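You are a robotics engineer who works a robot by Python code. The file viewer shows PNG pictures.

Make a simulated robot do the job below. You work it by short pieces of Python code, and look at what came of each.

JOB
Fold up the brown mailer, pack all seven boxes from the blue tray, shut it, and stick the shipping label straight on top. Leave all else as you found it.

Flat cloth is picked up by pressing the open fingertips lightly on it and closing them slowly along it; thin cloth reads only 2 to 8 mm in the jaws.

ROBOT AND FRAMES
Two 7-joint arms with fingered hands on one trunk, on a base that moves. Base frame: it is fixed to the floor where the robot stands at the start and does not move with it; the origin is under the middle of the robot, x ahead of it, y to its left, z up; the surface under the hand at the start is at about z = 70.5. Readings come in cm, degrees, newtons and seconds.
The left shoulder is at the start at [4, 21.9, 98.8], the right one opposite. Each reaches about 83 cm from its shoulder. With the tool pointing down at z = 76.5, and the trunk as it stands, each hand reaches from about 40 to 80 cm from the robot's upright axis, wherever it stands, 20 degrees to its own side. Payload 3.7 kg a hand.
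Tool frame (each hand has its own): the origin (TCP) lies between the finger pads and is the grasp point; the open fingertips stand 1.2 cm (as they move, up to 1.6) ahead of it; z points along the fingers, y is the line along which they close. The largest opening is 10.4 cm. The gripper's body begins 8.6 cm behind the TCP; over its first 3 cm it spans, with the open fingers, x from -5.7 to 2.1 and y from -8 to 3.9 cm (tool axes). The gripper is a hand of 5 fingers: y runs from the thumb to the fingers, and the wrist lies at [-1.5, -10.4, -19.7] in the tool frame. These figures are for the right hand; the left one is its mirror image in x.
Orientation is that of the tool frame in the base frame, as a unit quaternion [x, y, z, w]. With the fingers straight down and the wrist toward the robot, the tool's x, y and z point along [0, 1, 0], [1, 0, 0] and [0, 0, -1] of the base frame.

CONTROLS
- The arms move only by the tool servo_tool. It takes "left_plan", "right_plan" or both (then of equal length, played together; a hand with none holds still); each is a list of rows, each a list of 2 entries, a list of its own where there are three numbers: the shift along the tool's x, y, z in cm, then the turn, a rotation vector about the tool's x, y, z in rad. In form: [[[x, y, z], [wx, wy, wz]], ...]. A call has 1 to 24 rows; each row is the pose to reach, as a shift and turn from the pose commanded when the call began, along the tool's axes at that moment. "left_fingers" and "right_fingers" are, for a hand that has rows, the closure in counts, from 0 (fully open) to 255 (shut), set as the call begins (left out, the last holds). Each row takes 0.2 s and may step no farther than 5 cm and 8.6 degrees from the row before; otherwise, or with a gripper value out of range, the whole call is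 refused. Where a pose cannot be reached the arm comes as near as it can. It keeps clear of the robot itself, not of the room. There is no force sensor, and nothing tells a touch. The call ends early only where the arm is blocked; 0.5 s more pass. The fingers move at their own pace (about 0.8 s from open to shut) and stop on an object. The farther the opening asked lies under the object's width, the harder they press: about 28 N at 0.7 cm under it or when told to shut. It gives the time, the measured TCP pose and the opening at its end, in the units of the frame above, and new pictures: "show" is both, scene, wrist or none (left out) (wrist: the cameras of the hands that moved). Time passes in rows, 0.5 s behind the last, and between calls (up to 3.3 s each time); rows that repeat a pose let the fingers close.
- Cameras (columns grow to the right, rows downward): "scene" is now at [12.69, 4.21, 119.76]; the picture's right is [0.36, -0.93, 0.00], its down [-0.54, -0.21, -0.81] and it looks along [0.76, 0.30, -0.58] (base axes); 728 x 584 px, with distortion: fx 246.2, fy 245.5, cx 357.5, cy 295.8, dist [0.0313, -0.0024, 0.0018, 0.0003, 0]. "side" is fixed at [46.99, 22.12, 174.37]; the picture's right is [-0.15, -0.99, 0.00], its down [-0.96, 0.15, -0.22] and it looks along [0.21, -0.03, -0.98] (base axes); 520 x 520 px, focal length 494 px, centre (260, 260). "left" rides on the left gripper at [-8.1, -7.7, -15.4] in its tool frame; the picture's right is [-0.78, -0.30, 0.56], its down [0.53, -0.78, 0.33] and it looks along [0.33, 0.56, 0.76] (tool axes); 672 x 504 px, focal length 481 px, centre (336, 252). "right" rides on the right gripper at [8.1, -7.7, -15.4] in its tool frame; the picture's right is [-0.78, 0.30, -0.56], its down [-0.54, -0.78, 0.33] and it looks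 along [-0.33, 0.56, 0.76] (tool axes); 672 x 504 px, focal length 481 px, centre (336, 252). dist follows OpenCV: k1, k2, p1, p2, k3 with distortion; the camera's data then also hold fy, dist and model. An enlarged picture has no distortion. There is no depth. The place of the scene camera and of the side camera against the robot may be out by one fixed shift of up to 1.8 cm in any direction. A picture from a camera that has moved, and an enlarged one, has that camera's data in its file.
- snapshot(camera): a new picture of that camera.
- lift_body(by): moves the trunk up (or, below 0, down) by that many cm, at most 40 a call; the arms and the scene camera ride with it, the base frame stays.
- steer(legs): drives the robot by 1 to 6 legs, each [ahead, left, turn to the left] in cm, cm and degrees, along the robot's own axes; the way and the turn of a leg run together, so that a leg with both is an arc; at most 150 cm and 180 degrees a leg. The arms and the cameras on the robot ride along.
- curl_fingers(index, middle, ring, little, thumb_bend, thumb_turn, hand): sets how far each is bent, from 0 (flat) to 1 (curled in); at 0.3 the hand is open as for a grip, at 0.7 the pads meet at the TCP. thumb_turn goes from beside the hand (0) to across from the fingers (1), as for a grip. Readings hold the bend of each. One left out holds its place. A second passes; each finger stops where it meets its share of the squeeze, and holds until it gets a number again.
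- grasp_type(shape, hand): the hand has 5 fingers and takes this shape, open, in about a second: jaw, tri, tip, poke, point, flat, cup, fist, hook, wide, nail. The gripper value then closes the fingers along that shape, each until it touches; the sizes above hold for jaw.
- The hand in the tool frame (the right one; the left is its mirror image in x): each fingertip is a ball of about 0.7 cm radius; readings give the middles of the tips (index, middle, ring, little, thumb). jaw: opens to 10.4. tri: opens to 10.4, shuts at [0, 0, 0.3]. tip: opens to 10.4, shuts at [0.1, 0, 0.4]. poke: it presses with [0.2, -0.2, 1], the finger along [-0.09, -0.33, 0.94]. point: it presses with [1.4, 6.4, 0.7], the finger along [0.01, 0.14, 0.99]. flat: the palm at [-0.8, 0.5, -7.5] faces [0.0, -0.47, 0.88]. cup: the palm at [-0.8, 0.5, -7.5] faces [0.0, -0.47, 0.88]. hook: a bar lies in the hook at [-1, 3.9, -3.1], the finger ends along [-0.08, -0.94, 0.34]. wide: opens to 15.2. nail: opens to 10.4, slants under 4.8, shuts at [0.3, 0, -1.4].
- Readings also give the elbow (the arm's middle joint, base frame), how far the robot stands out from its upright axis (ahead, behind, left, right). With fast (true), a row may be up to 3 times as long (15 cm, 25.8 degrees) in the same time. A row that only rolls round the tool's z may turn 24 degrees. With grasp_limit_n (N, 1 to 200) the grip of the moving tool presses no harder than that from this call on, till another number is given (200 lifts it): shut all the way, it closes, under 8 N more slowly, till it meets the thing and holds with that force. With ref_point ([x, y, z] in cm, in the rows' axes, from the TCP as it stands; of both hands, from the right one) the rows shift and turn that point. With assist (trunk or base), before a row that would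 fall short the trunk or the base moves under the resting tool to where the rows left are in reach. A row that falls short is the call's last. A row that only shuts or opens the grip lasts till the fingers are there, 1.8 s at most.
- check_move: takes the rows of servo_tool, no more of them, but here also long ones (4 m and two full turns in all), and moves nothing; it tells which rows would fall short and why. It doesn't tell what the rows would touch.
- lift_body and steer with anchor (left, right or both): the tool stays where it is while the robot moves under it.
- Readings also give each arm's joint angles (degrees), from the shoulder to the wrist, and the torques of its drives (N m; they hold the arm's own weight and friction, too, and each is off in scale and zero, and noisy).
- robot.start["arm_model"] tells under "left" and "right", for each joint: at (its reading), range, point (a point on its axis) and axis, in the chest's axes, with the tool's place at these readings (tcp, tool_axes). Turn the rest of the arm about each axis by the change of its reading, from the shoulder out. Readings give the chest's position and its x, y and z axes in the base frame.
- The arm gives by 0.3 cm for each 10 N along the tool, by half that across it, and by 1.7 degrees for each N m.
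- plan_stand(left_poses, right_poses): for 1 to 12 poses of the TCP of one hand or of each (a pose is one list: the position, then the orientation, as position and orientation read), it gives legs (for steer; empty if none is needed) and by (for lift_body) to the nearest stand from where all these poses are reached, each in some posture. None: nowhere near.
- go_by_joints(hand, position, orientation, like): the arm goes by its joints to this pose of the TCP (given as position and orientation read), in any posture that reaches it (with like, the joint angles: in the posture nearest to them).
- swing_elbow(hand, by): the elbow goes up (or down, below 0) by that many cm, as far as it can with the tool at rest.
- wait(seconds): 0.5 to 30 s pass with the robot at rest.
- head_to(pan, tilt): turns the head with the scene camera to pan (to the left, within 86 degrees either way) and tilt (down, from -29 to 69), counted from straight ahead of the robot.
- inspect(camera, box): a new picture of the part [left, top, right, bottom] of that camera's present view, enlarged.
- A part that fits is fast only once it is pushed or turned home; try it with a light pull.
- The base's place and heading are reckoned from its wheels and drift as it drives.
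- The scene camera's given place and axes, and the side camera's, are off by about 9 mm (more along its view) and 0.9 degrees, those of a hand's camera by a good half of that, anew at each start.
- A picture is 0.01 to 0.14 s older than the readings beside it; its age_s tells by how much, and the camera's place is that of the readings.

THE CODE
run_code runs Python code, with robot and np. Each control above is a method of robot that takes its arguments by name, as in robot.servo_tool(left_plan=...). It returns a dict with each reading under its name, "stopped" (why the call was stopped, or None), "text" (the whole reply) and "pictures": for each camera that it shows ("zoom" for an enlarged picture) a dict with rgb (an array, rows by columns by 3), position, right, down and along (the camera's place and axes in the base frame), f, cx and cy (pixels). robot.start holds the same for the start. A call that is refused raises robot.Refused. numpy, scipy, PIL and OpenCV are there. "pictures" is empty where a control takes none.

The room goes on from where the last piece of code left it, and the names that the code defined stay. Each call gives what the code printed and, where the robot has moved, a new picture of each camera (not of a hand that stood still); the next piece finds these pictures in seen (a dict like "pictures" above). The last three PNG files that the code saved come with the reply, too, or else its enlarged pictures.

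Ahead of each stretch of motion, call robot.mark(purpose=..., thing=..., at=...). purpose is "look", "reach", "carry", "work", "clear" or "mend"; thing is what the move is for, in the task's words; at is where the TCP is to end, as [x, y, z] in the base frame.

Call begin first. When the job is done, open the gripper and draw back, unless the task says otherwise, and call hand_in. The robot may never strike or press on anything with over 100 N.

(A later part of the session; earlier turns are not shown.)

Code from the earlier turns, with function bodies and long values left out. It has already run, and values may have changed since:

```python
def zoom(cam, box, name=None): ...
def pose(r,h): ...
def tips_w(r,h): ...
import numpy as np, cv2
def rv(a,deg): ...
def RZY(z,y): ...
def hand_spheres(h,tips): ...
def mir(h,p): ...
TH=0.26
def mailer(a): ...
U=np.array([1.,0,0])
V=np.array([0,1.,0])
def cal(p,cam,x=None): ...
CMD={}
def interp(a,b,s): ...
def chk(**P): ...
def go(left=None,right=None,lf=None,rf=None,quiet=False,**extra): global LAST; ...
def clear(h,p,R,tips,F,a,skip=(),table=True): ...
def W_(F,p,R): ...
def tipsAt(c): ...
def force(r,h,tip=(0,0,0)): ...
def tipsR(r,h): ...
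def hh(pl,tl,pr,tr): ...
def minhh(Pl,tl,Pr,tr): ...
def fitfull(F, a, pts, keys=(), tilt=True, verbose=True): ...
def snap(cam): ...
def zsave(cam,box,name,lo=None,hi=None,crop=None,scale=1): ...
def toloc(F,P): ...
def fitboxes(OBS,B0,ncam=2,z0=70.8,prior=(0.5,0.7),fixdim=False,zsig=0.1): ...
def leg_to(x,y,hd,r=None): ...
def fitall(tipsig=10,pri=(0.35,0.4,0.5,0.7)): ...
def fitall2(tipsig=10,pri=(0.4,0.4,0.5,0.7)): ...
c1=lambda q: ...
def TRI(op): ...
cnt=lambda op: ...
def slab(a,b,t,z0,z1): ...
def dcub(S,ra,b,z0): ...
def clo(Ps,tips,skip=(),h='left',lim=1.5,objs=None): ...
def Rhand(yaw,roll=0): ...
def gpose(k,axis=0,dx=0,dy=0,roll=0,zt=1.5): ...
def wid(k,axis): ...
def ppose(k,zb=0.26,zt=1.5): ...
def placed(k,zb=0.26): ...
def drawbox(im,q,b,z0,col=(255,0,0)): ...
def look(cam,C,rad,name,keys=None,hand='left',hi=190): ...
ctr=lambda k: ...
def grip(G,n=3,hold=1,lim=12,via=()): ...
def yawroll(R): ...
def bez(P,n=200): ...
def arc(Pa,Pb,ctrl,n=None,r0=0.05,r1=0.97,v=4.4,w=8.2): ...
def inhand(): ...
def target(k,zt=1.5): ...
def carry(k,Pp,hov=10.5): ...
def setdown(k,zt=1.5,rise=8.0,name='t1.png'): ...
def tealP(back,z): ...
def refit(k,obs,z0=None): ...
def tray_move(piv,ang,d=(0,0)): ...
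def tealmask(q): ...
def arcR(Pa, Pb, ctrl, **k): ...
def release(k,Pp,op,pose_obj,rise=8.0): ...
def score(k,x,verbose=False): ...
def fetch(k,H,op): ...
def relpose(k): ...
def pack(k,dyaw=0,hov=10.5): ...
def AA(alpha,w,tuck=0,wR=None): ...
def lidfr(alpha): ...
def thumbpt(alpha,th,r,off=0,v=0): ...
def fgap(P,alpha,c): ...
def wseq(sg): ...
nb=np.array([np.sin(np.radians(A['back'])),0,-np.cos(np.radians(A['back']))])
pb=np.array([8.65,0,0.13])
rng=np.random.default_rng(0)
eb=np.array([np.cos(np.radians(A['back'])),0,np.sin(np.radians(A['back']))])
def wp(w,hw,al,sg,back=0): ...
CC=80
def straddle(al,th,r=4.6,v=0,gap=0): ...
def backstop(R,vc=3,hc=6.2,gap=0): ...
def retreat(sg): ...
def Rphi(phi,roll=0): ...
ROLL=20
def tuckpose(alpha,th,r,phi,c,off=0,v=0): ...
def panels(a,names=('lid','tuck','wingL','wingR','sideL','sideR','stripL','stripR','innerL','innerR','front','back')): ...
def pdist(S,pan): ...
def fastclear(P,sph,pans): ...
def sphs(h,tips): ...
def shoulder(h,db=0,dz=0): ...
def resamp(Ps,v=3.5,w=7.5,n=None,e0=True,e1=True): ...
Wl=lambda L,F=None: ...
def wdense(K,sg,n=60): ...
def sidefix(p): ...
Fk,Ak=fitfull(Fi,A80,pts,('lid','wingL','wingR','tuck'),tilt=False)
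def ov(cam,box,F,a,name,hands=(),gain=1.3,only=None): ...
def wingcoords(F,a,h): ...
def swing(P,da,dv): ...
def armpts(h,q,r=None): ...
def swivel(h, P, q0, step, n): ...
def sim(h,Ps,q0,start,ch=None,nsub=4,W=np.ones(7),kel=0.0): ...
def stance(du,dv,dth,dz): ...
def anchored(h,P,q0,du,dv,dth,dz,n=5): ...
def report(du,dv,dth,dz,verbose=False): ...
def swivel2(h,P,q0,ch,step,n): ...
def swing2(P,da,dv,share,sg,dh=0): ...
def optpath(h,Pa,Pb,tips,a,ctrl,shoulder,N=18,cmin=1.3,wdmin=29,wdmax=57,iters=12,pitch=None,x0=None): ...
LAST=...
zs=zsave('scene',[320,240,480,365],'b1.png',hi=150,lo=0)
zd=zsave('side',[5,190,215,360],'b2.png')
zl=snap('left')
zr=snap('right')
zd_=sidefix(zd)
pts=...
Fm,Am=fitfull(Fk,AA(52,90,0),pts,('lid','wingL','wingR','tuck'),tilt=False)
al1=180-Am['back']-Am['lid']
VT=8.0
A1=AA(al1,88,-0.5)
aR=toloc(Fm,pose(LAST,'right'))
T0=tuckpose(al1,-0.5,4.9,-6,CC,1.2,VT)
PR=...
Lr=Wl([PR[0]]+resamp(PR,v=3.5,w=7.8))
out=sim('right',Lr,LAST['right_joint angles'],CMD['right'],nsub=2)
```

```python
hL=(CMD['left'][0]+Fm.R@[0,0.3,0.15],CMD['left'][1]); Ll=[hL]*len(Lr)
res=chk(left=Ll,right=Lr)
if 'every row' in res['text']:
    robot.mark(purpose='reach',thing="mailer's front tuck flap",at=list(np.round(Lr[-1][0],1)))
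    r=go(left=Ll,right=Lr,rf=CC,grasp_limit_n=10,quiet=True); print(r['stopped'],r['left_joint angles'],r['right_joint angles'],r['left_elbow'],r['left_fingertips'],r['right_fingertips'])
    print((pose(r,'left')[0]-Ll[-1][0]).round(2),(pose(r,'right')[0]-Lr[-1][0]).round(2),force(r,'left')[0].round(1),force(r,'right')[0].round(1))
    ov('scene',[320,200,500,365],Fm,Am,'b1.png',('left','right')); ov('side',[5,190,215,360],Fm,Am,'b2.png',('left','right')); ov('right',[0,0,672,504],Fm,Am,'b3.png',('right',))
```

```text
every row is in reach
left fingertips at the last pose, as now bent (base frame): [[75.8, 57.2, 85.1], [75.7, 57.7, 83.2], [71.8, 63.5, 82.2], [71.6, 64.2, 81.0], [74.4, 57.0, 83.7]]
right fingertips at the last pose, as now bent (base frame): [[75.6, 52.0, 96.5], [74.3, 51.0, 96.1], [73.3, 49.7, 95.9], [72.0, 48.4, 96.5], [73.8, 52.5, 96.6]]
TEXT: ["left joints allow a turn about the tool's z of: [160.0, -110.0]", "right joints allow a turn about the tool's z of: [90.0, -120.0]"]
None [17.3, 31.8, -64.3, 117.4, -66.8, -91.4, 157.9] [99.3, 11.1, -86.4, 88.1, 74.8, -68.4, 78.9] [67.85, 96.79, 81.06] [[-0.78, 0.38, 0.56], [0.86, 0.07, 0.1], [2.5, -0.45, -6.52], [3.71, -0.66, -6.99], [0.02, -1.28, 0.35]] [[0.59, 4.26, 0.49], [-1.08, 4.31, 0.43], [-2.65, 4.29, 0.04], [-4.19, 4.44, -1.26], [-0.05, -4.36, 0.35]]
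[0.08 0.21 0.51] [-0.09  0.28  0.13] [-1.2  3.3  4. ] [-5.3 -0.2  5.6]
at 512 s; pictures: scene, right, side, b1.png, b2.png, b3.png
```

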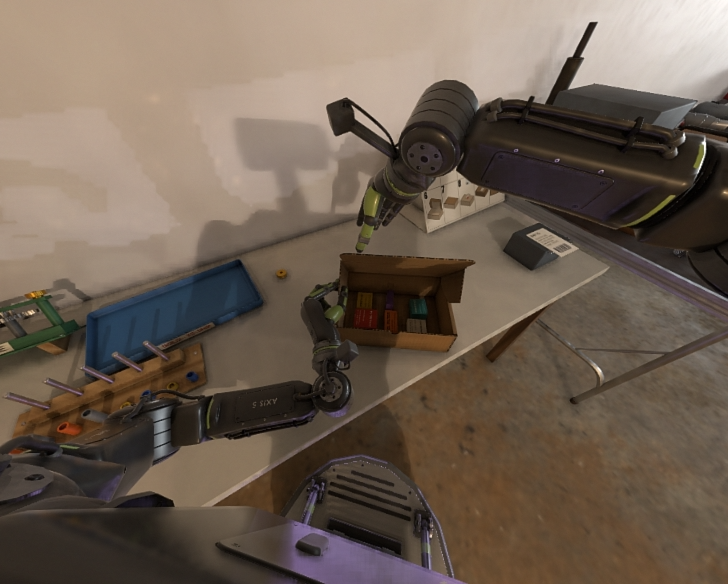

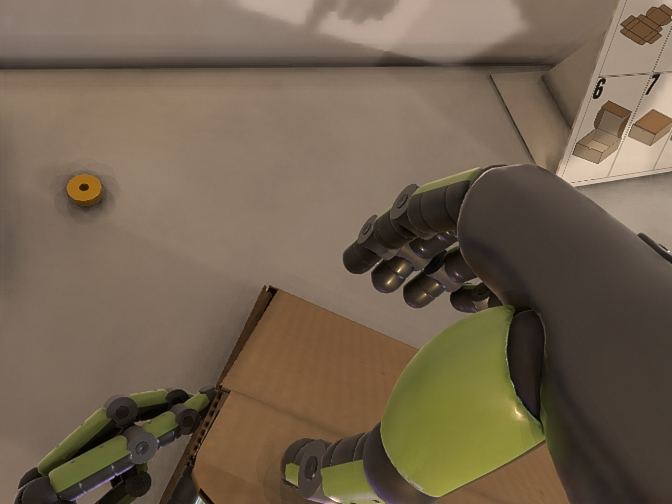

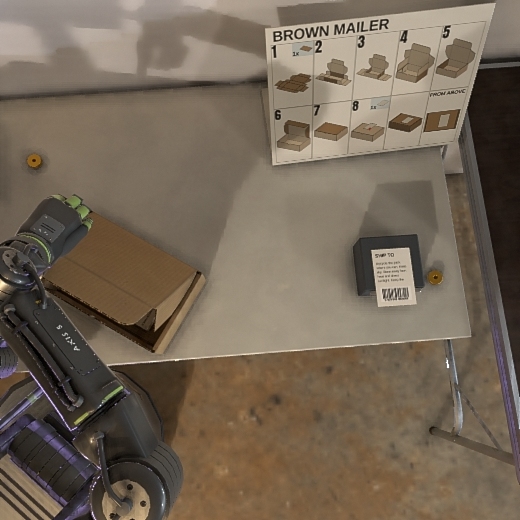

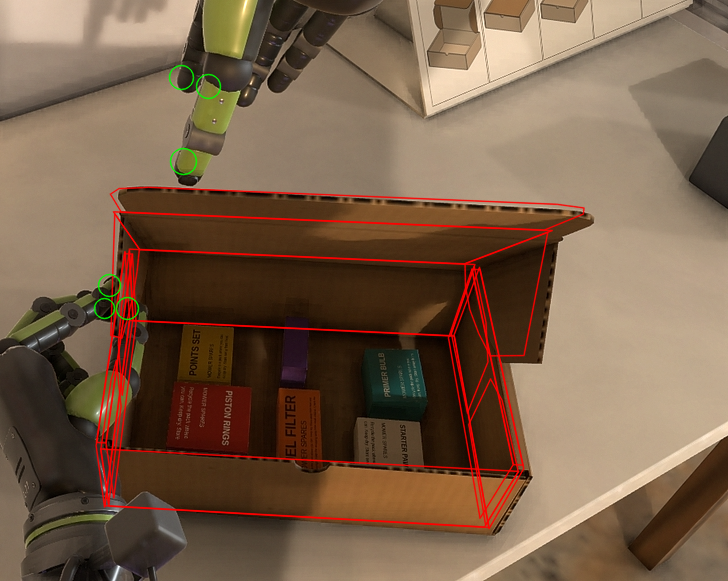

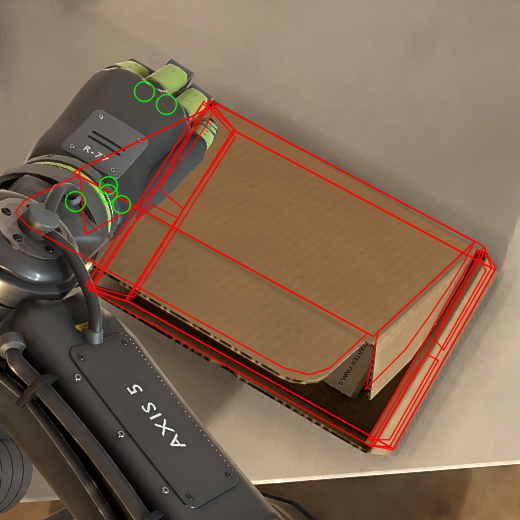

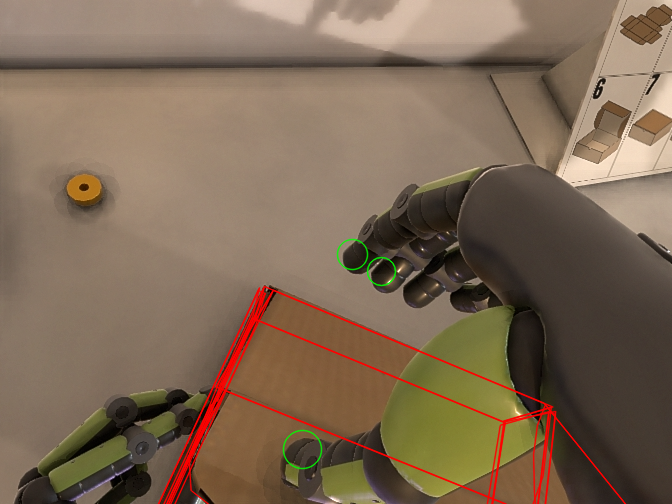

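```python
zs=cal(zoom('scene',[320,200,500,365]),'scene'); zd_=sidefix(cal(zoom('side',[5,190,215,360]),'side')); zl=snap('left'); zr=snap('right')
pts=[(zs,'sideR',(-8.75,-21.25),(531,474)),(zs,'sideR',(-8.75,-13.35),(497,535)),(zs,'wingR',(30.5,-19.2),(540,362)),(zs,'lid',(33.65,-12.25),(559,239)),(zs,'tuck',(40.9,9.7),(142,188)),(zs,'tuck',(40.9,-9.7),(562,212)),(zs,'sideL',(-8.75,13.35),(112,510)),
(zd_,'sideR',(-8.75,-21.25),(389,455)),(zd_,'sideR',(8.75,-21.25),(496,275)),(zd_,'lid',(33.65,-12.25),(374,344)),(zd_,'wingR',(30.5,-19.2),(371,400)),
(zr,'lid',(16.55,12.25),(276,290)),(zr,'lid',(33.65,12.25),(221,387))]
Fn,An=fitfull(Fm,Am,pts,('lid','wingR','tuck'),tilt=False); al1=180-An['back']-An['lid']; print(al1,Fm.l(Fn.o))
ov('scene',[320,200,500,365],Fn,An,'b1.png',('left','right')); ov('left',[0,0,672,504],Fn,An,'b2.png',('left','right')); ov('side',[5,190,215,360],Fn,An,'b3.png')
Fi=Fn
print(straddle(al1,88,v=VT))
```

```text
{'x': 68.17, 'y': 46.08, 'th': -37.99, 'lid': 41.24, 'wingR': 87.61, 'tuck': -0.14} res [0.09 0.19 0.04 0.15 0.62 0.19 0.26 1.23 1.26 0.07 0.05 0.29 0.2 ]
51.5029720223994 [-0.29 -0.45  0.  ]
((array([-1.46,  7.92, 18.88]), array([[ 0.05,  0.99, -0.14],
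       [ 0.94,  0.  ,  0.34],
       [ 0.34, -0.15, -0.93]])), -8.76897313327173)
at 512 s; pictures: b1.png, b2.png, b3.png
```

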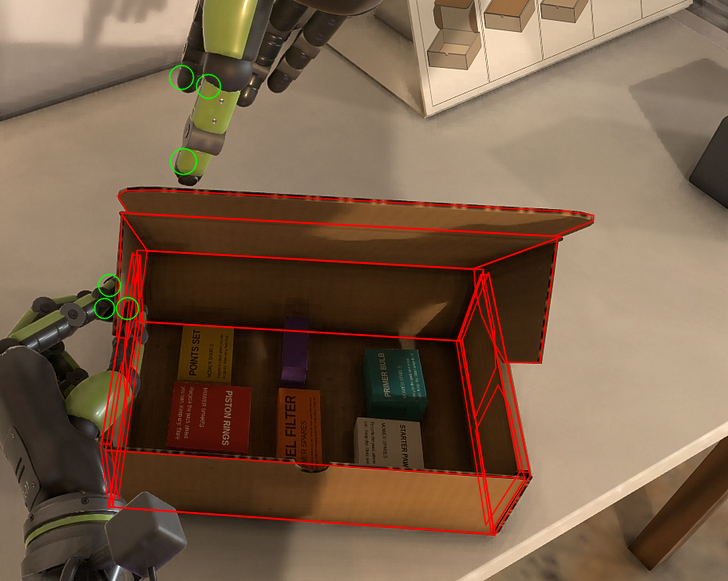

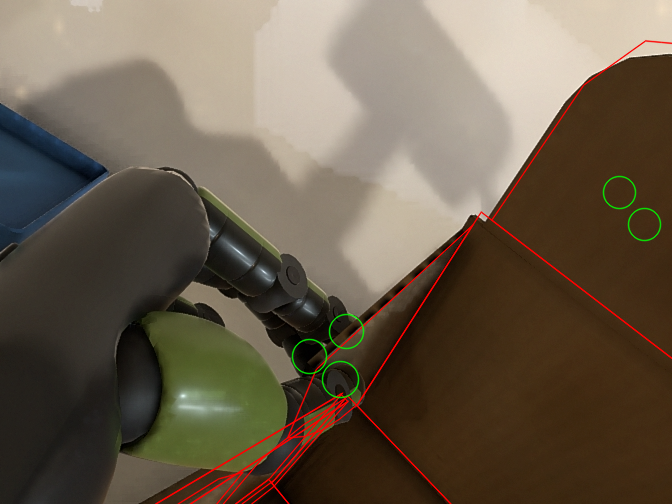

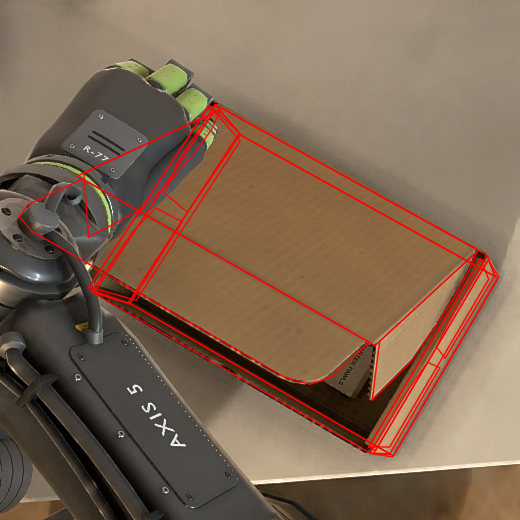

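```python
Pe,phie=straddle(al1,88,4.7,VT,0.15)
ths=[0,10,24,39,54,68,80,88]
Lr=Wl([tuckpose(al1,t,4.95-0.25*t/88,-6+(phie+6)*t/88,CC,0,VT) for t in ths],Fn); Ll=[CMD['left']]*len(Lr)
print(minhh(Ll,tipsR(LAST,'left'),Lr,tipsAt(CC)),clear('left',*CMD['left'],tipsR(LAST,'left'),Fn,AA(al1,88,92)))
res=chk(left=Ll,right=Lr)
if 'every row' in res['text']:
    robot.mark(purpose='work',thing="fold the mailer's front tuck flap",at=list(np.round(Lr[-1][0],1)))
    r=go(left=Ll,right=Lr,grasp_limit_n=14,quiet=True); print(r['stopped'],r['right_joint angles'],r['left_fingertips'],r['right_fingertips'])
    print((pose(r,'left')[0]-Ll[-1][0]).round(2),(pose(r,'right')[0]-Lr[-1][0]).round(2),force(r,'left')[0].round(1),force(r,'right')[0].round(1))
    A2=AA(al1,88,88); zs=ov('scene',[320,220,490,365],Fn,A2,'b1.png',('left','right')); zd_=ov('side',[5,190,215,360],Fn,A2,'b2.png',('left','right')); zl=ov('left',[0,0,672,504],Fn,A2,'b3.png',('left',))
```

```text
(5.6, 'thumbMC', 'thumb', 7) {'wingL': (-0.38, 'thumb')}
every row is in reach
left fingertips at the last pose, as now bent (base frame): [[75.4, 57.2, 84.8], [75.3, 57.8, 83.1], [71.8, 63.5, 82.2], [71.6, 64.2, 81.0], [74.1, 56.7, 83.5]]
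right fingertips at the last pose, as now bent (base frame): [[75.5, 51.5, 88.9], [74.4, 50.3, 88.3], [73.4, 49.0, 88.1], [72.5, 47.3, 88.8], [68.3, 56.3, 89.8]]
TEXT: ["left joints allow a turn about the tool's z of: [160.0, -110.0]", "right joints allow a turn about the tool's z of: [110.0, -140.0]"]
None [93.8, 13.9, -91.5, 97.7, 66.1, -65.7, 89.0] [[-0.81, 0.19, 0.39], [0.86, -0.19, 0.04], [2.5, -0.45, -6.52], [3.71, -0.66, -6.99], [0.18, -1.35, 0.41]] [[0.59, 4.26, 0.49], [-1.08, 4.31, 0.43], [-2.65, 4.29, 0.04], [-4.19, 4.44, -1.26], [0.0, -4.73, 0.33]]
[-0.12  0.07 -0.04] [-0.14  0.52  0.33] [-7.2  2.6 -5.5] [-6.4  2.5 12.9]
at 514 s; pictures: scene, right, left, side, b1.png, b2.png, b3.png
```

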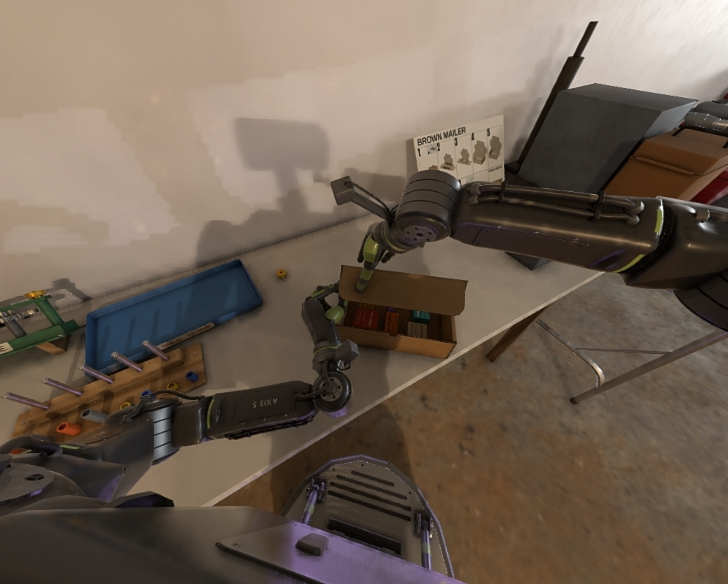

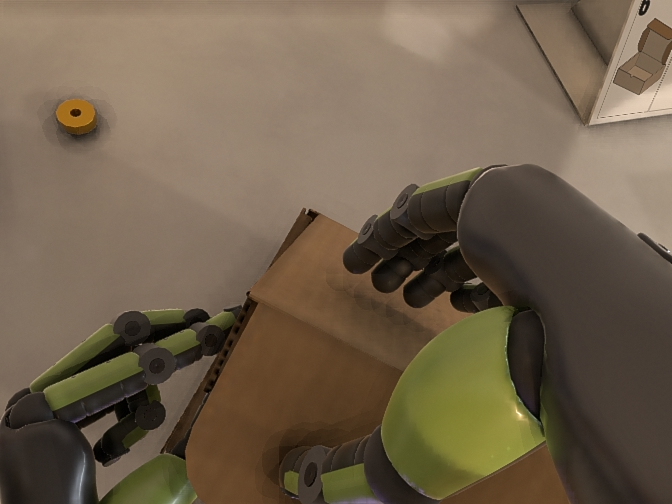

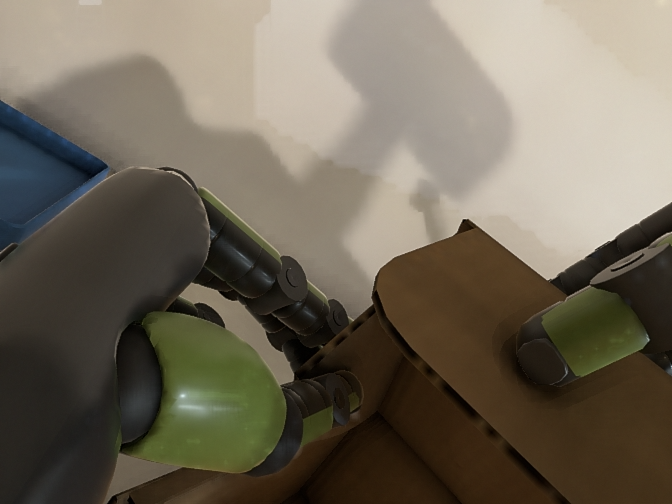

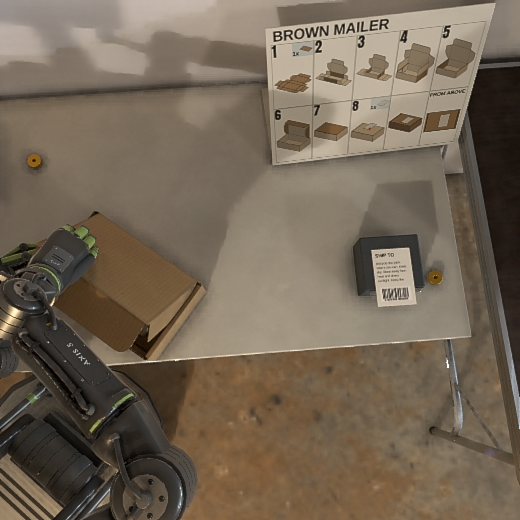

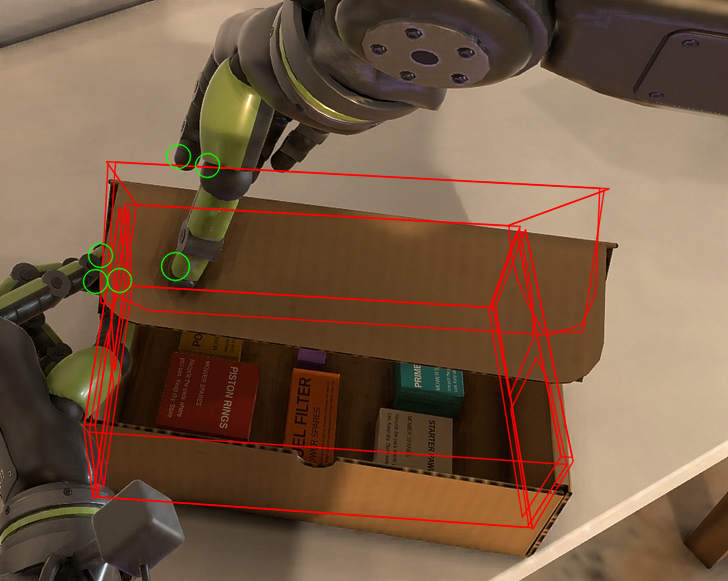

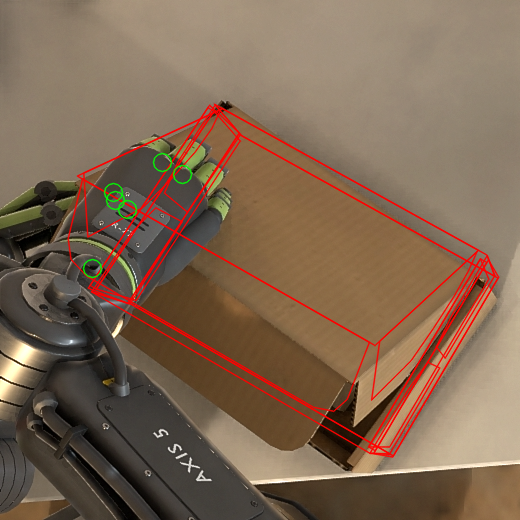

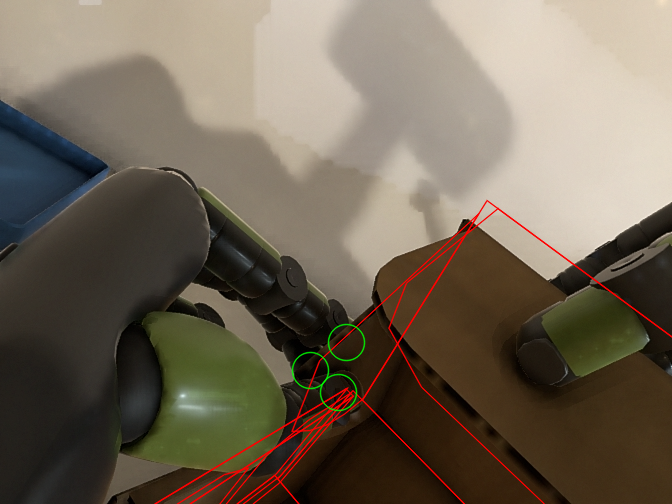

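```python
zr=snap('right')
pts=[(zs,'lid',(33.65,12.25),(111,181)),(zs,'lid',(33.65,-12.25),(615,244)),(zs,'tuck',(40.9,9.7),(140,324)),(zs,'tuck',(40.9,-9.7),(562,381)),(zs,'sideR',(-8.75,-21.25),(571,491)),(zs,'sideR',(-8.75,-13.35),(531,554)),
(zd_,'lid',(16.55,12.25),(232,107)),(zd_,'lid',(16.55,-12.25),(478,281)),(zd_,'lid',(33.65,-12.25),(352,385)),(zd_,'wingR',(30.5,-19.2),(355,425)),(zd_,'sideR',(8.75,-21.25),(494,298)),(zd_,'tuck',(40.9,-9.7),(272,440)),
(zl,'lid',(33.65,12.25),(468,221)),(zr,'lid',(16.55,12.25),(320,214)),(zr,'lid',(33.65,12.25),(248,294))]
Fo,Ao=fitfull(Fn,A2,pts,('lid','wingR','tuck'),tilt=False); al2=180-Ao['back']-Ao['lid']; print(al2,Fn.l(Fo.o))
_=fitfull(Fn,A2,pts,('lid','wingR','tuck'),tilt=True)
ov('scene',[320,220,490,365],Fo,Ao,'b1.png',('left','right')); ov('side',[5,190,215,360],Fo,Ao,'b2.png',('left','right')); ov('left',[0,0,672,504],Fo,Ao,'b3.png',('left','right'))
def pcoords(F,a,h,n):
    M=mailer(a); T=(F.l(tips_w(LAST,h))-M[n]['t'])@M[n]['R']; return np.c_[T[:,0]-33.65,T[:,1],T[:,2]-TH/2].round(2)
print(pcoords(Fo,Ao,'right','tuck')[4],pcoords(Fo,Ao,'right','lid')[:4],wingcoords(Fo,Ao,'left')[[0,1,4]])
```

```text
{'x': 67.43, 'y': 46.2, 'th': -43.45, 'lid': 45.77, 'wingR': 88.72, 'tuck': 64.99} res [0.1  0.03 0.34 0.25 0.12 0.19 0.52 0.35 0.28 0.08 0.86 0.51 0.1  0.36
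 0.26]
46.97152356787011 [-0.65 -0.36  0.  ]
{'x': 67.43, 'y': 46.11, 'th': -43.58, 'z': 0.2, 'roll': -0.25, 'pitch': -0.33, 'lid': 45.93, 'wingR': 88.26, 'tuck': 66.18} res [0.15 0.09 0.37 0.29 0.09 0.09 0.52 0.36 0.14 0.14 0.87 0.53 0.13 0.25
 0.26]
[ 4.29  8.12 -0.39] [[-4.61  9.54 -2.04]
 [-5.08  7.96 -1.79]
 [-5.28  6.35 -1.75]
 [-5.06  4.49 -2.5 ]] [[11.95  3.89 -0.83]
 [11.06  5.38 -1.05]
 [11.22  5.12  0.31]]
at 514 s; pictures: b1.png, b2.png, b3.png
```

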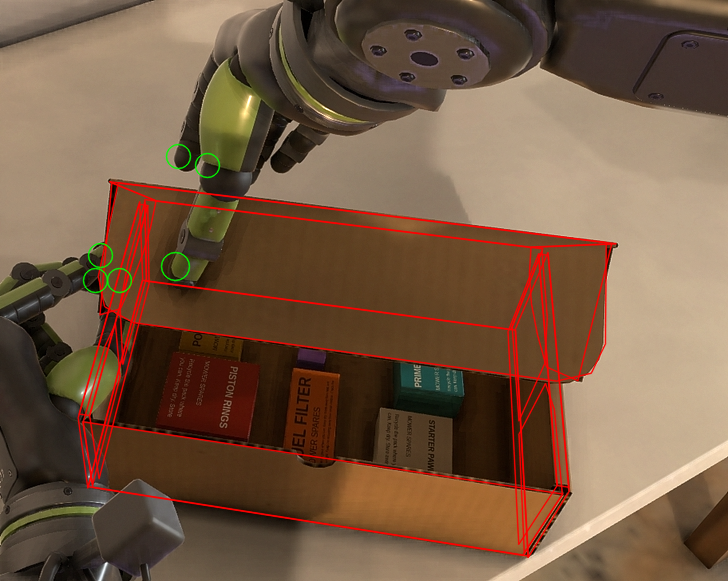

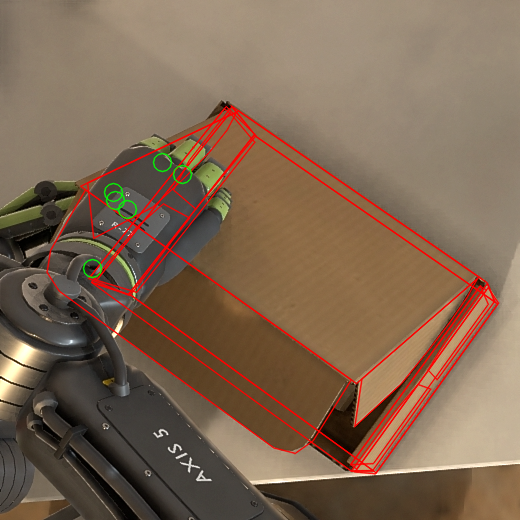

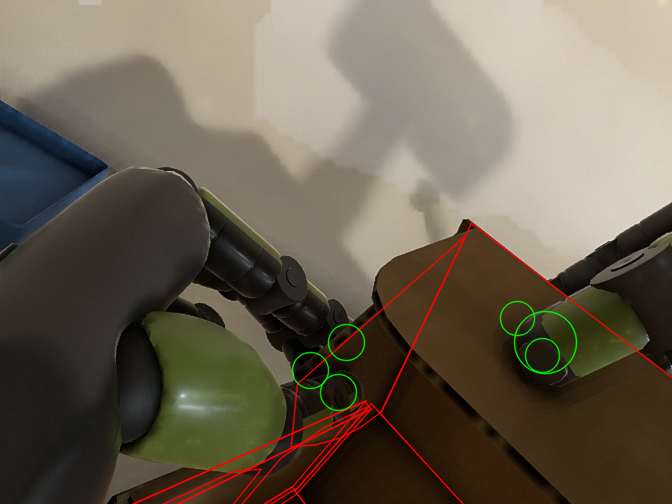

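```python
Fi=Fo
def thumb_polar(F,al,Pw,c=CC,tip=None):
    T=F.l(Pw[0]+Pw[1]@(tipsAt(c)[4] if tip is None else tip)); H,e1,n=lidfr(al); d=T-H-17.1*e1; x,y=d@e1,d@n; rho=np.hypot(x,y)
    return round(float(np.degrees(np.arctan2(y,x)+np.arcsin(0.83/rho))),1),round(float(np.sqrt(rho**2-0.83**2)),2),round(float(T[1]),2)
print(thumb_polar(Fo,al2,CMD['right']),thumb_polar(Fo,al2,pose(LAST,'right'),tip=np.array(LAST['right_fingertips'][4])),tipsAt(CC)[4])
for th in (90,100,108): print(th,clear('left',*pose(LAST,'left'),tipsR(LAST,'left'),Fo,AA(al2,88,th)))
print(toloc(Fo,CMD['right']))
for th in (90,100,110,118): print(th,straddle(al2,th,4.6,VT,0.2)[1])
```

```text
(80.6, 3.49, 7.83) (70.9, 4.22, 8.12) [ 0.   -4.37  0.23]
90 {'wingL': (-0.52, 'thumb'), 'tuck': (1.67, 'thumbMC')}
100 {'wingL': (-0.52, 'thumb'), 'tuck': (1.2, 'thumbMC')}
108 {'wingL': (-0.52, 'thumb'), 'tuck': (0.87, 'thumbP')}
(array([-1.66,  8.16, 18.98]), array([[-0.05,  0.99, -0.14],
       [ 0.94,  0.09,  0.33],
       [ 0.34, -0.12, -0.93]]))
90 -2.2903148030539575
100 -1.6548508502216626
110 -2.2352343653233624
118 -3.5463982485560694
at 514 s; pictures: none, as the robot has not moved
```

```python
c0=toloc(Fo,CMD['right']); Pe,phie=straddle(al2,112,4.3,VT,0.6); print(phie)
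Lr=[]
for s in (0.2,0.47,0.75,0.93,1.0):
    R=interp(c0,Pe,s)[1]; Lr.append((thumbpt(al2,80.6+(112-80.6)*s,3.5+0.8*s,0,VT)-R@tipsAt(CC)[4],R))
Lr=Wl(Lr,Fo); Ll=[CMD['left']]*len(Lr)
print(minhh(Ll,tipsR(LAST,'left'),Lr,tipsAt(CC)))
res=chk(left=Ll,right=Lr)
if 'every row' in res['text']:
    robot.mark(purpose='work',thing="fold the mailer's front tuck flap",at=list(np.round(Lr[-1][0],1)))
    r=go(left=Ll,right=Lr,grasp_limit_n=20,quiet=True); print(r['stopped'],r['right_joint angles'],r['left_fingertips'],r['right_fingertips'])
    print((pose(r,'left')[0]-Ll[-1][0]).round(2),(pose(r,'right')[0]-Lr[-1][0]).round(2),force(r,'left')[0].round(1),force(r,'right')[0].round(1))
    A2=AA(al2,88,95); zs=ov('scene',[320,220,490,365],Fo,A2,'b1.png',('left','right')); zd_=ov('side',[5,190,215,370],Fo,A2,'b2.png',('left','right')); zl=ov('left',[0,0,672,504],Fo,A2,'b3.png',('left','right'))
```

```text
-1.4518469477457507
(3.9, 'thumbP', 'thumb', 4)
every row is in reach
left fingertips at the last pose, as now bent (base frame): [[75.2, 57.1, 84.7], [75.0, 57.7, 83.0], [71.8, 63.5, 82.2], [71.6, 64.2, 81.0], [74.1, 56.6, 83.3]]
right fingertips at the last pose, as now bent (base frame): [[75.7, 50.4, 87.4], [74.6, 49.2, 86.8], [73.5, 48.0, 86.5], [72.4, 46.5, 87.3], [68.8, 56.0, 87.4]]
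TEXT: ["left joints allow a turn about the tool's z of: [160.0, -110.0]", "right joints allow a turn about the tool's z of: [130.0, -50.0]"]
None [91.7, 13.8, -94.0, 101.0, 54.7, -66.7, 99.2] [[-1.04, 0.14, 0.42], [1.01, -0.3, -0.06], [2.5, -0.45, -6.52], [3.71, -0.66, -6.99], [0.03, -1.4, 0.36]] [[0.59, 4.26, 0.49], [-1.08, 4.31, 0.43], [-2.65, 4.29, 0.04], [-4.19, 4.44, -1.26], [-0.12, -4.19, 0.3]]
[ 0.05 -0.02 -0.08] [-0.12  0.41  0.28] [-3.9  2.  -5.7] [-8.9  2.  12.8]
at 515 s; pictures: scene, right, side, b1.png, b2.png, b3.png
```

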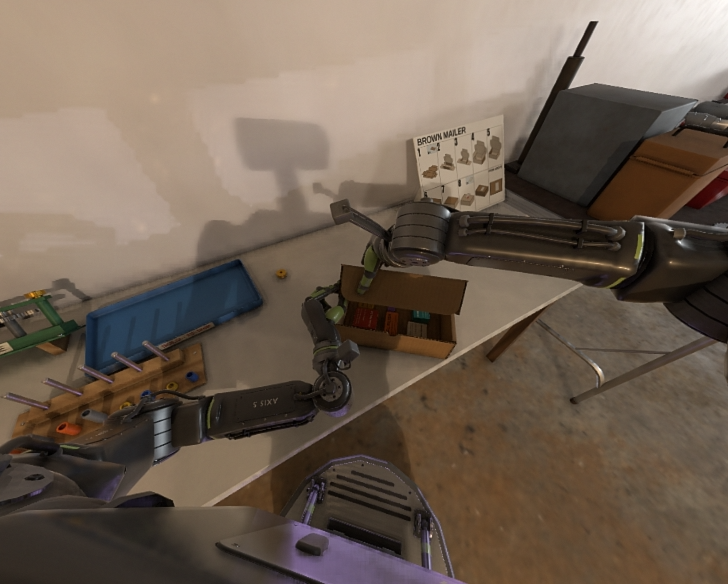

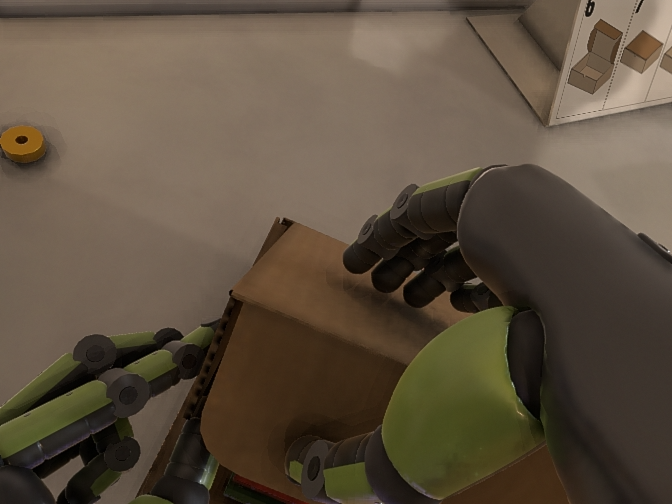

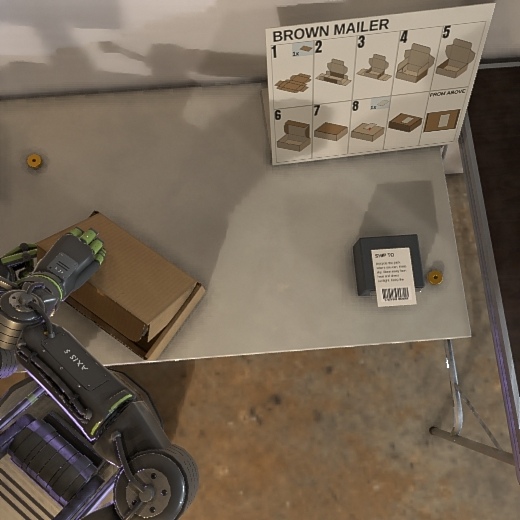

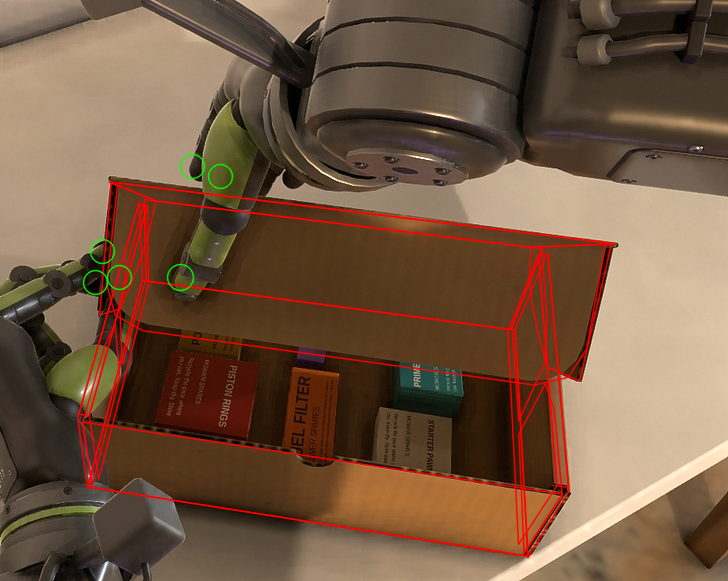

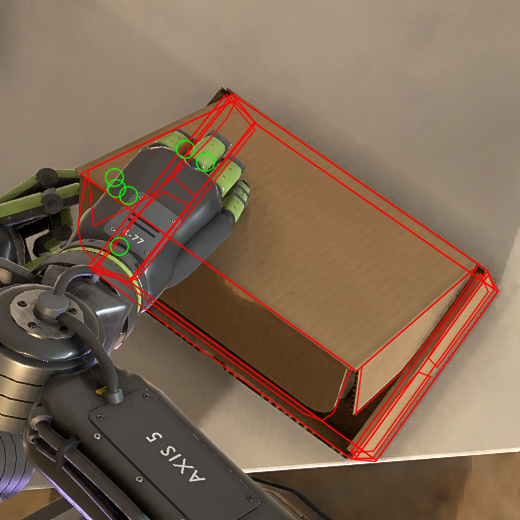

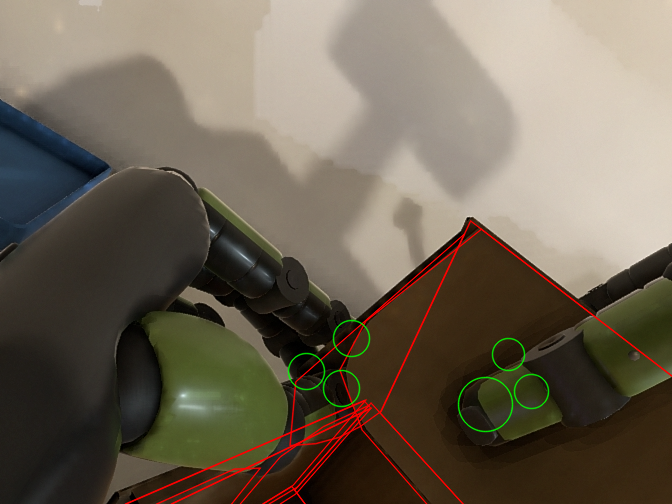

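```python
shL=shoulder('left'); print(shL)
A47=AA(al2,88,78); pansA=panels(A47); sphL=sphs('left',TRI(0)); SL,raL,naL=hand_spheres('left',TRI(0)); naL=np.array(naL)
best=[]
for az in (15,22,30,38):
  for el in (22,30,38,46):
    for ro in (-15,0,15,30):
        z=np.array([-np.sin(np.radians(az))*np.cos(np.radians(el)),-np.cos(np.radians(az))*np.cos(np.radians(el)),-np.sin(np.radians(el))])
        R=RZY(z,U-z*(z@U))@rv([0,0,1],ro); P=backstop(R,vc=7.5,hc=5.8); c=fastclear(P,sphL,pansA); c[11]=9 if c[11]>-0.03 else c[11]
        wd=np.linalg.norm(P[0]+R@[1.5,-10.4,-19.7]-shL); S=P[0]+SL@R.T; dd=(S-pb)@nb-raL-0.13; j=np.where(S[:,2]<8.3,dd,9).argmin()
        best.append((round(float(c.min()),2),az,el,ro,round(wd,1),str(naL[j]),SL[j].round(1).tolist(),P[0].round(1).tolist(),(P[0]+R@[1.5,-10.4,-19.7]).round(1).tolist()))
for b in sorted(best,key=lambda b:b[4]):
    if b[0]>0.55 and b[4]<58.5: print(b)
```

```text
[-44.58  22.18  37.01]
at 515 s; pictures: none, as the robot has not moved
```

```python
for b in sorted(best,key=lambda b:b[4]):
    if b[0]>0.2 and b[4]<62.5: print(b)
print(LAST['chest position'],LAST['trunk travel left (down, up)'])
```

```text
(0.32, 38, 46, -15, np.float64(56.7), 'thumbP', [-0.1, -2.1, -1.9], [11.0, 6.4, 3.5], [10.0, 18.9, 21.9])
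(0.26, 38, 46, 0, np.float64(57.1), 'thumbP', [-0.1, -2.1, -1.9], [11.0, 6.0, 3.8], [10.1, 20.7, 20.6])
(0.23, 22, 22, -15, np.float64(57.6), 'thumbP', [-0.1, -2.1, -1.9], [11.2, 5.5, 4.3], [8.2, 25.3, 14.3])
(0.34, 30, 30, -15, np.float64(58.1), 'thumbP', [-0.1, -2.1, -1.9], [10.9, 5.7, 3.9], [10.1, 23.6, 17.3])
(0.25, 38, 46, 15, np.float64(58.1), 'thumbP', [-0.1, -2.1, -1.9], [11.0, 5.6, 4.1], [10.7, 22.1, 19.1])
(0.48, 38, 38, -15, np.float64(58.3), 'thumbP', [-0.1, -2.1, -1.9], [10.8, 6.1, 3.6], [11.2, 21.0, 20.2])
(0.27, 22, 22, 0, np.float64(58.6), 'thumbP', [-0.1, -2.1, -1.9], [11.3, 5.2, 4.8], [8.4, 26.1, 12.3])
(0.33, 30, 30, 0, np.float64(58.9), 'thumbP', [-0.1, -2.1, -1.9], [11.0, 5.4, 4.4], [10.2, 24.7, 15.5])
(0.44, 38, 38, 0, np.float64(58.9), 'thumbP', [-0.1, -2.1, -1.9], [10.9, 5.7, 4.0], [11.3, 22.5, 18.6])
(0.29, 38, 46, 30, np.float64(59.6), 'thumbP', [-0.1, -2.1, -1.9], [10.8, 5.2, 4.5], [11.8, 23.3, 17.5])
(0.55, 30, 22, -15, np.float64(59.7), 'thumbP', [-0.1, -2.1, -1.9], [10.9, 5.4, 4.2], [10.7, 25.1, 14.8])
(0.66, 38, 30, -15, np.float64(60.0), 'thumbP', [-0.1, -2.1, -1.9], [10.6, 5.7, 3.8], [12.3, 22.9, 18.0])
(0.45, 38, 38, 15, np.float64(60.0), 'thumbP', [-0.1, -2.1, -1.9], [10.8, 5.3, 4.4], [11.9, 23.8, 16.8])
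(0.36, 22, 22, 15, np.float64(60.1), 'heel', [1.5, -5.2, -13.0], [11.2, 5.0, 5.3], [9.0, 26.7, 10.2])
(0.23, 30, 38, 30, np.float64(60.1), 'thumbP', [-0.1, -2.1, -1.9], [10.9, 5.0, 5.0], [11.1, 25.2, 14.4])
(0.38, 30, 30, 15, np.float64(60.2), 'thumbP', [-0.1, -2.1, -1.9], [11.0, 5.1, 4.8], [10.8, 25.6, 13.6])
(0.57, 30, 22, 0, np.float64(60.6), 'thumbP', [-0.1, -2.1, -1.9], [10.9, 5.1, 4.7], [10.9, 26.0, 12.8])
(0.64, 38, 30, 0, np.float64(60.7), 'thumbP', [-0.1, -2.1, -1.9], [10.7, 5.4, 4.2], [12.4, 24.2, 16.1])
(0.5, 38, 38, 30, np.float64(61.6), 'thumbP', [-0.1, -2.1, -1.9], [10.7, 5.0, 4.8], [13.0, 24.7, 15.1])
(0.65, 38, 22, -15, np.float64(61.8), 'thumbP', [-0.1, -2.1, -1.9], [10.5, 5.4, 4.1], [13.2, 24.5, 15.3])
(0.49, 22, 22, 30, np.float64(61.9), 'flange', [1.5, -8.0, -16.5], [11.0, 4.9, 5.8], [10.1, 27.1, 8.4])
(0.47, 30, 30, 30, np.float64(62.0), 'thumbP', [-0.1, -2.1, -1.9], [10.8, 4.9, 5.3], [11.9, 26.2, 11.7])
(0.67, 38, 30, 15, np.float64(62.0), 'thumbP', [-0.1, -2.1, -1.9], [10.7, 5.1, 4.7], [13.0, 25.1, 14.2])
(0.64, 30, 22, 15, np.float64(62.1), 'thumbP', [-0.1, -2.1, -1.9], [10.9, 4.9, 5.2], [11.5, 26.6, 10.7])
[31.74, 80.88, 107.45] [-31.2, 16.0]
at 515 s; pictures: none, as the robot has not moved
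```

```python
RP=[toloc(Fo,CMD['right']),straddle(35,115,4.3,VT)[0],straddle(18,115,4.3,VT)[0],(np.array([-8,5,9.]),Rphi(0,ROLL))]
def bsR(az,el,ro):
    z=np.array([-np.sin(np.radians(az))*np.cos(np.radians(el)),-np.cos(np.radians(az))*np.cos(np.radians(el)),-np.sin(np.radians(el))]); return RZY(z,U-z*(z@U))@rv([0,0,1],ro)
for az,el,ro in [(38,46,-15),(38,46,0),(38,38,-15),(30,30,-15),(22,22,-15),(32,34,-25),(36,40,-30),(26,26,-30)]:
    R=bsR(az,el,ro); P=backstop(R,vc=7.0,hc=5.8)
    print(az,el,ro,round(np.linalg.norm(P[0]+R@[1.5,-10.4,-19.7]-shL),1),{a:v for a,v in clear('left',*W_(Fo,*P),TRI(0),Fo,A47).items() if v[0]<1.2},[hh(W_(Fo,*P),TRI(0),W_(Fo,*Q),tipsAt(CC)) for Q in RP])
# open hand hooked round the corner
SLo,rao,nao=hand_spheres('left',TRI(8)); nao=np.array(nao); spho=sphs('left',TRI(8)); out=[]
for it in range(2500):
    R=bsR(rng.uniform(10,55),rng.uniform(20,60),rng.uniform(-30,40)); S=SLo@R.T; ids=[i for i,n in enumerate(nao) if n in('index','middle')]; j=ids[np.argmin(S[ids]@nb-rao[ids])]
    P=(pb+eb*5.8+V*9+nb*(0.13+rao[j])-S[j],R); c=fastclear(P,spho,pansA); c[11]=9 if c[11]>-0.03 else c[11]
    if c.min()>0.5: out.append((round(np.linalg.norm(P[0]+R@[1.5,-10.4,-19.7]-shL),1),round(float(c.min()),2),P))
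out.sort(key=lambda t:t[0]); print(len(out))
for o in out[:4]: print(o[0],o[1],o[2][0].round(1),o[2][1].round(2).tolist(),hh(W_(Fo,*o[2]),TRI(8),W_(Fo,*RP[0]),tipsAt(CC)))
```

```text
38 46 -15 56.7 {'back': (-0.0, 'thumbP'), 'lid': (0.32, 'thumbMC')} [(5.6, 'cam', 'middleP'), (7.0, 'flange', 'indexM'), (8.7, 'thumbMC', 'middle'), (12.0, 'thumbP', 'middleM')]
38 46 0 57.1 {'back': (-0.0, 'thumbP'), 'lid': (0.26, 'thumbMC')} [(4.1, 'cam', 'indexP'), (6.6, 'cam', 'indexP'), (8.8, 'thumbMC', 'middle'), (12.0, 'thumbP', 'middleM')]
38 38 -15 58.3 {'back': (-0.0, 'thumbP'), 'lid': (0.48, 'thumbMC')} [(7.0, 'cam', 'indexP'), (8.5, 'flange', 'index'), (9.1, 'thumbMC', 'middle'), (12.0, 'thumbP', 'middleM')]
30 30 -15 58.1 {'back': (0.0, 'thumbP'), 'lid': (0.34, 'thumbMC')} [(7.7, 'cam', 'indexM'), (9.0, 'thumbMC', 'middle'), (9.1, 'thumbMC', 'middle'), (12.0, 'thumbP', 'middleM')]
22 22 -15 57.6 {'back': (0.0, 'thumbP'), 'lid': (0.23, 'thumbMC'), 'table': (0.92, 'littleP')} [(8.5, 'cam', 'indexM'), (9.1, 'thumbMC', 'middle'), (9.1, 'thumbMC', 'middle'), (12.0, 'thumbP', 'middleM')]
32 34 -25 57.7 {'back': (0.0, 'thumbP'), 'lid': (0.38, 'thumbMC')} [(7.5, 'flange', 'index'), (8.3, 'flange', 'index'), (9.0, 'thumbMC', 'middle'), (12.0, 'thumbP', 'middleM')]
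36 40 -30 57.6 {'back': (-0.0, 'thumbP'), 'lid': (0.45, 'thumbMC'), 'table': (1.15, 'middleM'), 'earBL': (1.18, 'little')} [(6.3, 'wrist', 'indexM'), (7.5, 'flange', 'index'), (8.9, 'thumbMC', 'middle'), (12.0, 'thumbP', 'middleM')]
26 26 -30 57.6 {'back': (0.0, 'thumbP'), 'lid': (0.32, 'thumbMC'), 'table': (0.82, 'littleP'), 'earBL': (1.1, 'little')} [(8.4, 'flange', 'index'), (8.8, 'flange', 'index'), (9.1, 'thumbMC', 'middle'), (12.0, 'thumbP', 'middleM')]
560
50.7 0.51 [ 6.4 12.3  4.9] [[0.52, 0.83, -0.19], [0.66, -0.53, -0.53], [-0.54, 0.15, -0.83]] (7.6, 'palm', 'index')
50.8 0.57 [ 6.5 12.5  5.2] [[0.55, 0.81, -0.2], [0.68, -0.57, -0.46], [-0.49, 0.11, -0.86]] (7.2, 'palm', 'index')
51.0 0.6 [ 6.4 12.4  5.3] [[0.49, 0.84, -0.23], [0.68, -0.54, -0.5], [-0.54, 0.09, -0.84]] (7.5, 'palm', 'index')
51.2 0.6 [ 6.6 12.5  5.2] [[0.55, 0.81, -0.22], [0.67, -0.58, -0.46], [-0.5, 0.1, -0.86]] (7.3, 'palm', 'index')
at 515 s; pictures: none, as the robot has not moved
```

```python
OPB=9.0
SLo,rao,nao=hand_spheres('left',TRI(OPB)); nao=np.array(nao); spho=sphs('left',TRI(OPB)); out=[]
idsF=[i for i,n in enumerate(nao) if n in('index','middle')]
def hookpose(R,vc=8.5,hc=5.8,gap=0):
    S=SLo@R.T; j=idsF[np.argmin(S[idsF]@nb-rao[idsF])]; return (pb+eb*hc+V*vc+nb*(0.13+rao[j]+gap)-S[j],R),j
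other=np.array([n not in('index','middle') for n in nao])
for it in range(2500):
    x=(rng.uniform(0,50),rng.uniform(30,70),rng.uniform(-20,50)); R=bsR(*x); P,j=hookpose(R); c=fastclear(P,spho,pansA); c[11]=9
    cb=(pdist(P[0]+SLo[other]@R.T,pansA[11])-rao[other]).min(); wd=np.linalg.norm(P[0]+R@[1.5,-10.4,-19.7]-shL)
    if wd<54.5 and SLo[j,2]>-0.3: out.append((round(float(min(c.min(),cb+0.3)),2),round(wd,1),np.round(x),str(nao[j]),P))
out.sort(key=lambda t:-t[0]+0.06*t[1])
for o in out[:6]: print(o[:4],o[4][0].round(1),(o[4][0]+o[4][1]@[1.5,-10.4,-19.7]).round(1),(o[4][0]+mir('left',TRI(OPB))[[0,1,4]]@o[4][1].T).round(1).tolist(),hh(W_(Fo,*o[4]),TRI(OPB),W_(Fo,*RP[0]),tipsAt(CC)))
HK=out[0][4]; print(clear('left',*W_(Fo,*HK),TRI(OPB),Fo,A47))
```

```text
(0.8, np.float64(54.0), array([43., 53., 30.]), 'index') [ 6.2 12.5  6. ] [ 6.8 28.3 21.7] [[9.8, 8.5, 5.9], [10.6, 9.7, 4.8], [2.0, 15.5, 6.2]] (7.9, 'palm', 'index')
(0.78, np.float64(53.9), array([43., 54., 32.]), 'index') [ 6.3 12.5  5.9] [ 6.8 28.3 21.7] [[9.8, 8.5, 5.9], [10.6, 9.7, 4.8], [2.1, 15.6, 6.0]] (7.9, 'palm', 'index')
(0.77, np.float64(53.8), array([38., 51., 29.]), 'index') [ 6.1 12.4  5.7] [ 6.  29.3 20.2] [[9.8, 8.5, 5.9], [10.6, 9.6, 4.7], [1.8, 15.3, 5.6]] (8.2, 'palm', 'index')
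(0.74, np.float64(53.5), array([40., 54., 31.]), 'index') [ 6.2 12.4  5.8] [ 6.1 28.5 21.3] [[9.8, 8.5, 5.9], [10.6, 9.7, 4.8], [2.0, 15.5, 5.8]] (7.8, 'palm', 'index')
(0.78, np.float64(54.3), array([39., 52., 32.]), 'index') [ 6.3 12.5  5.6] [ 6.6 29.3 20.3] [[9.8, 8.5, 5.9], [10.6, 9.6, 4.7], [2.1, 15.6, 5.5]] (8.2, 'palm', 'index')
(0.79, np.float64(54.5), array([44., 54., 33.]), 'index') [ 6.4 12.6  5.9] [ 7.2 28.5 21.5] [[9.8, 8.5, 5.9], [10.7, 9.7, 4.8], [2.3, 15.8, 5.9]] (8.0, 'palm', 'index')
{'back': (-0.0, 'index'), 'lid': (0.8, 'index'), 'sideL': (0.8, 'ringM'), 'earBL': (0.95, 'ringM'), 'stripL': (1.12, 'ringM'), 'innerL': (1.46, 'ringM'), 'wingL': (1.9, 'ringM')}
at 515 s; pictures: none, as the robot has not moved
```

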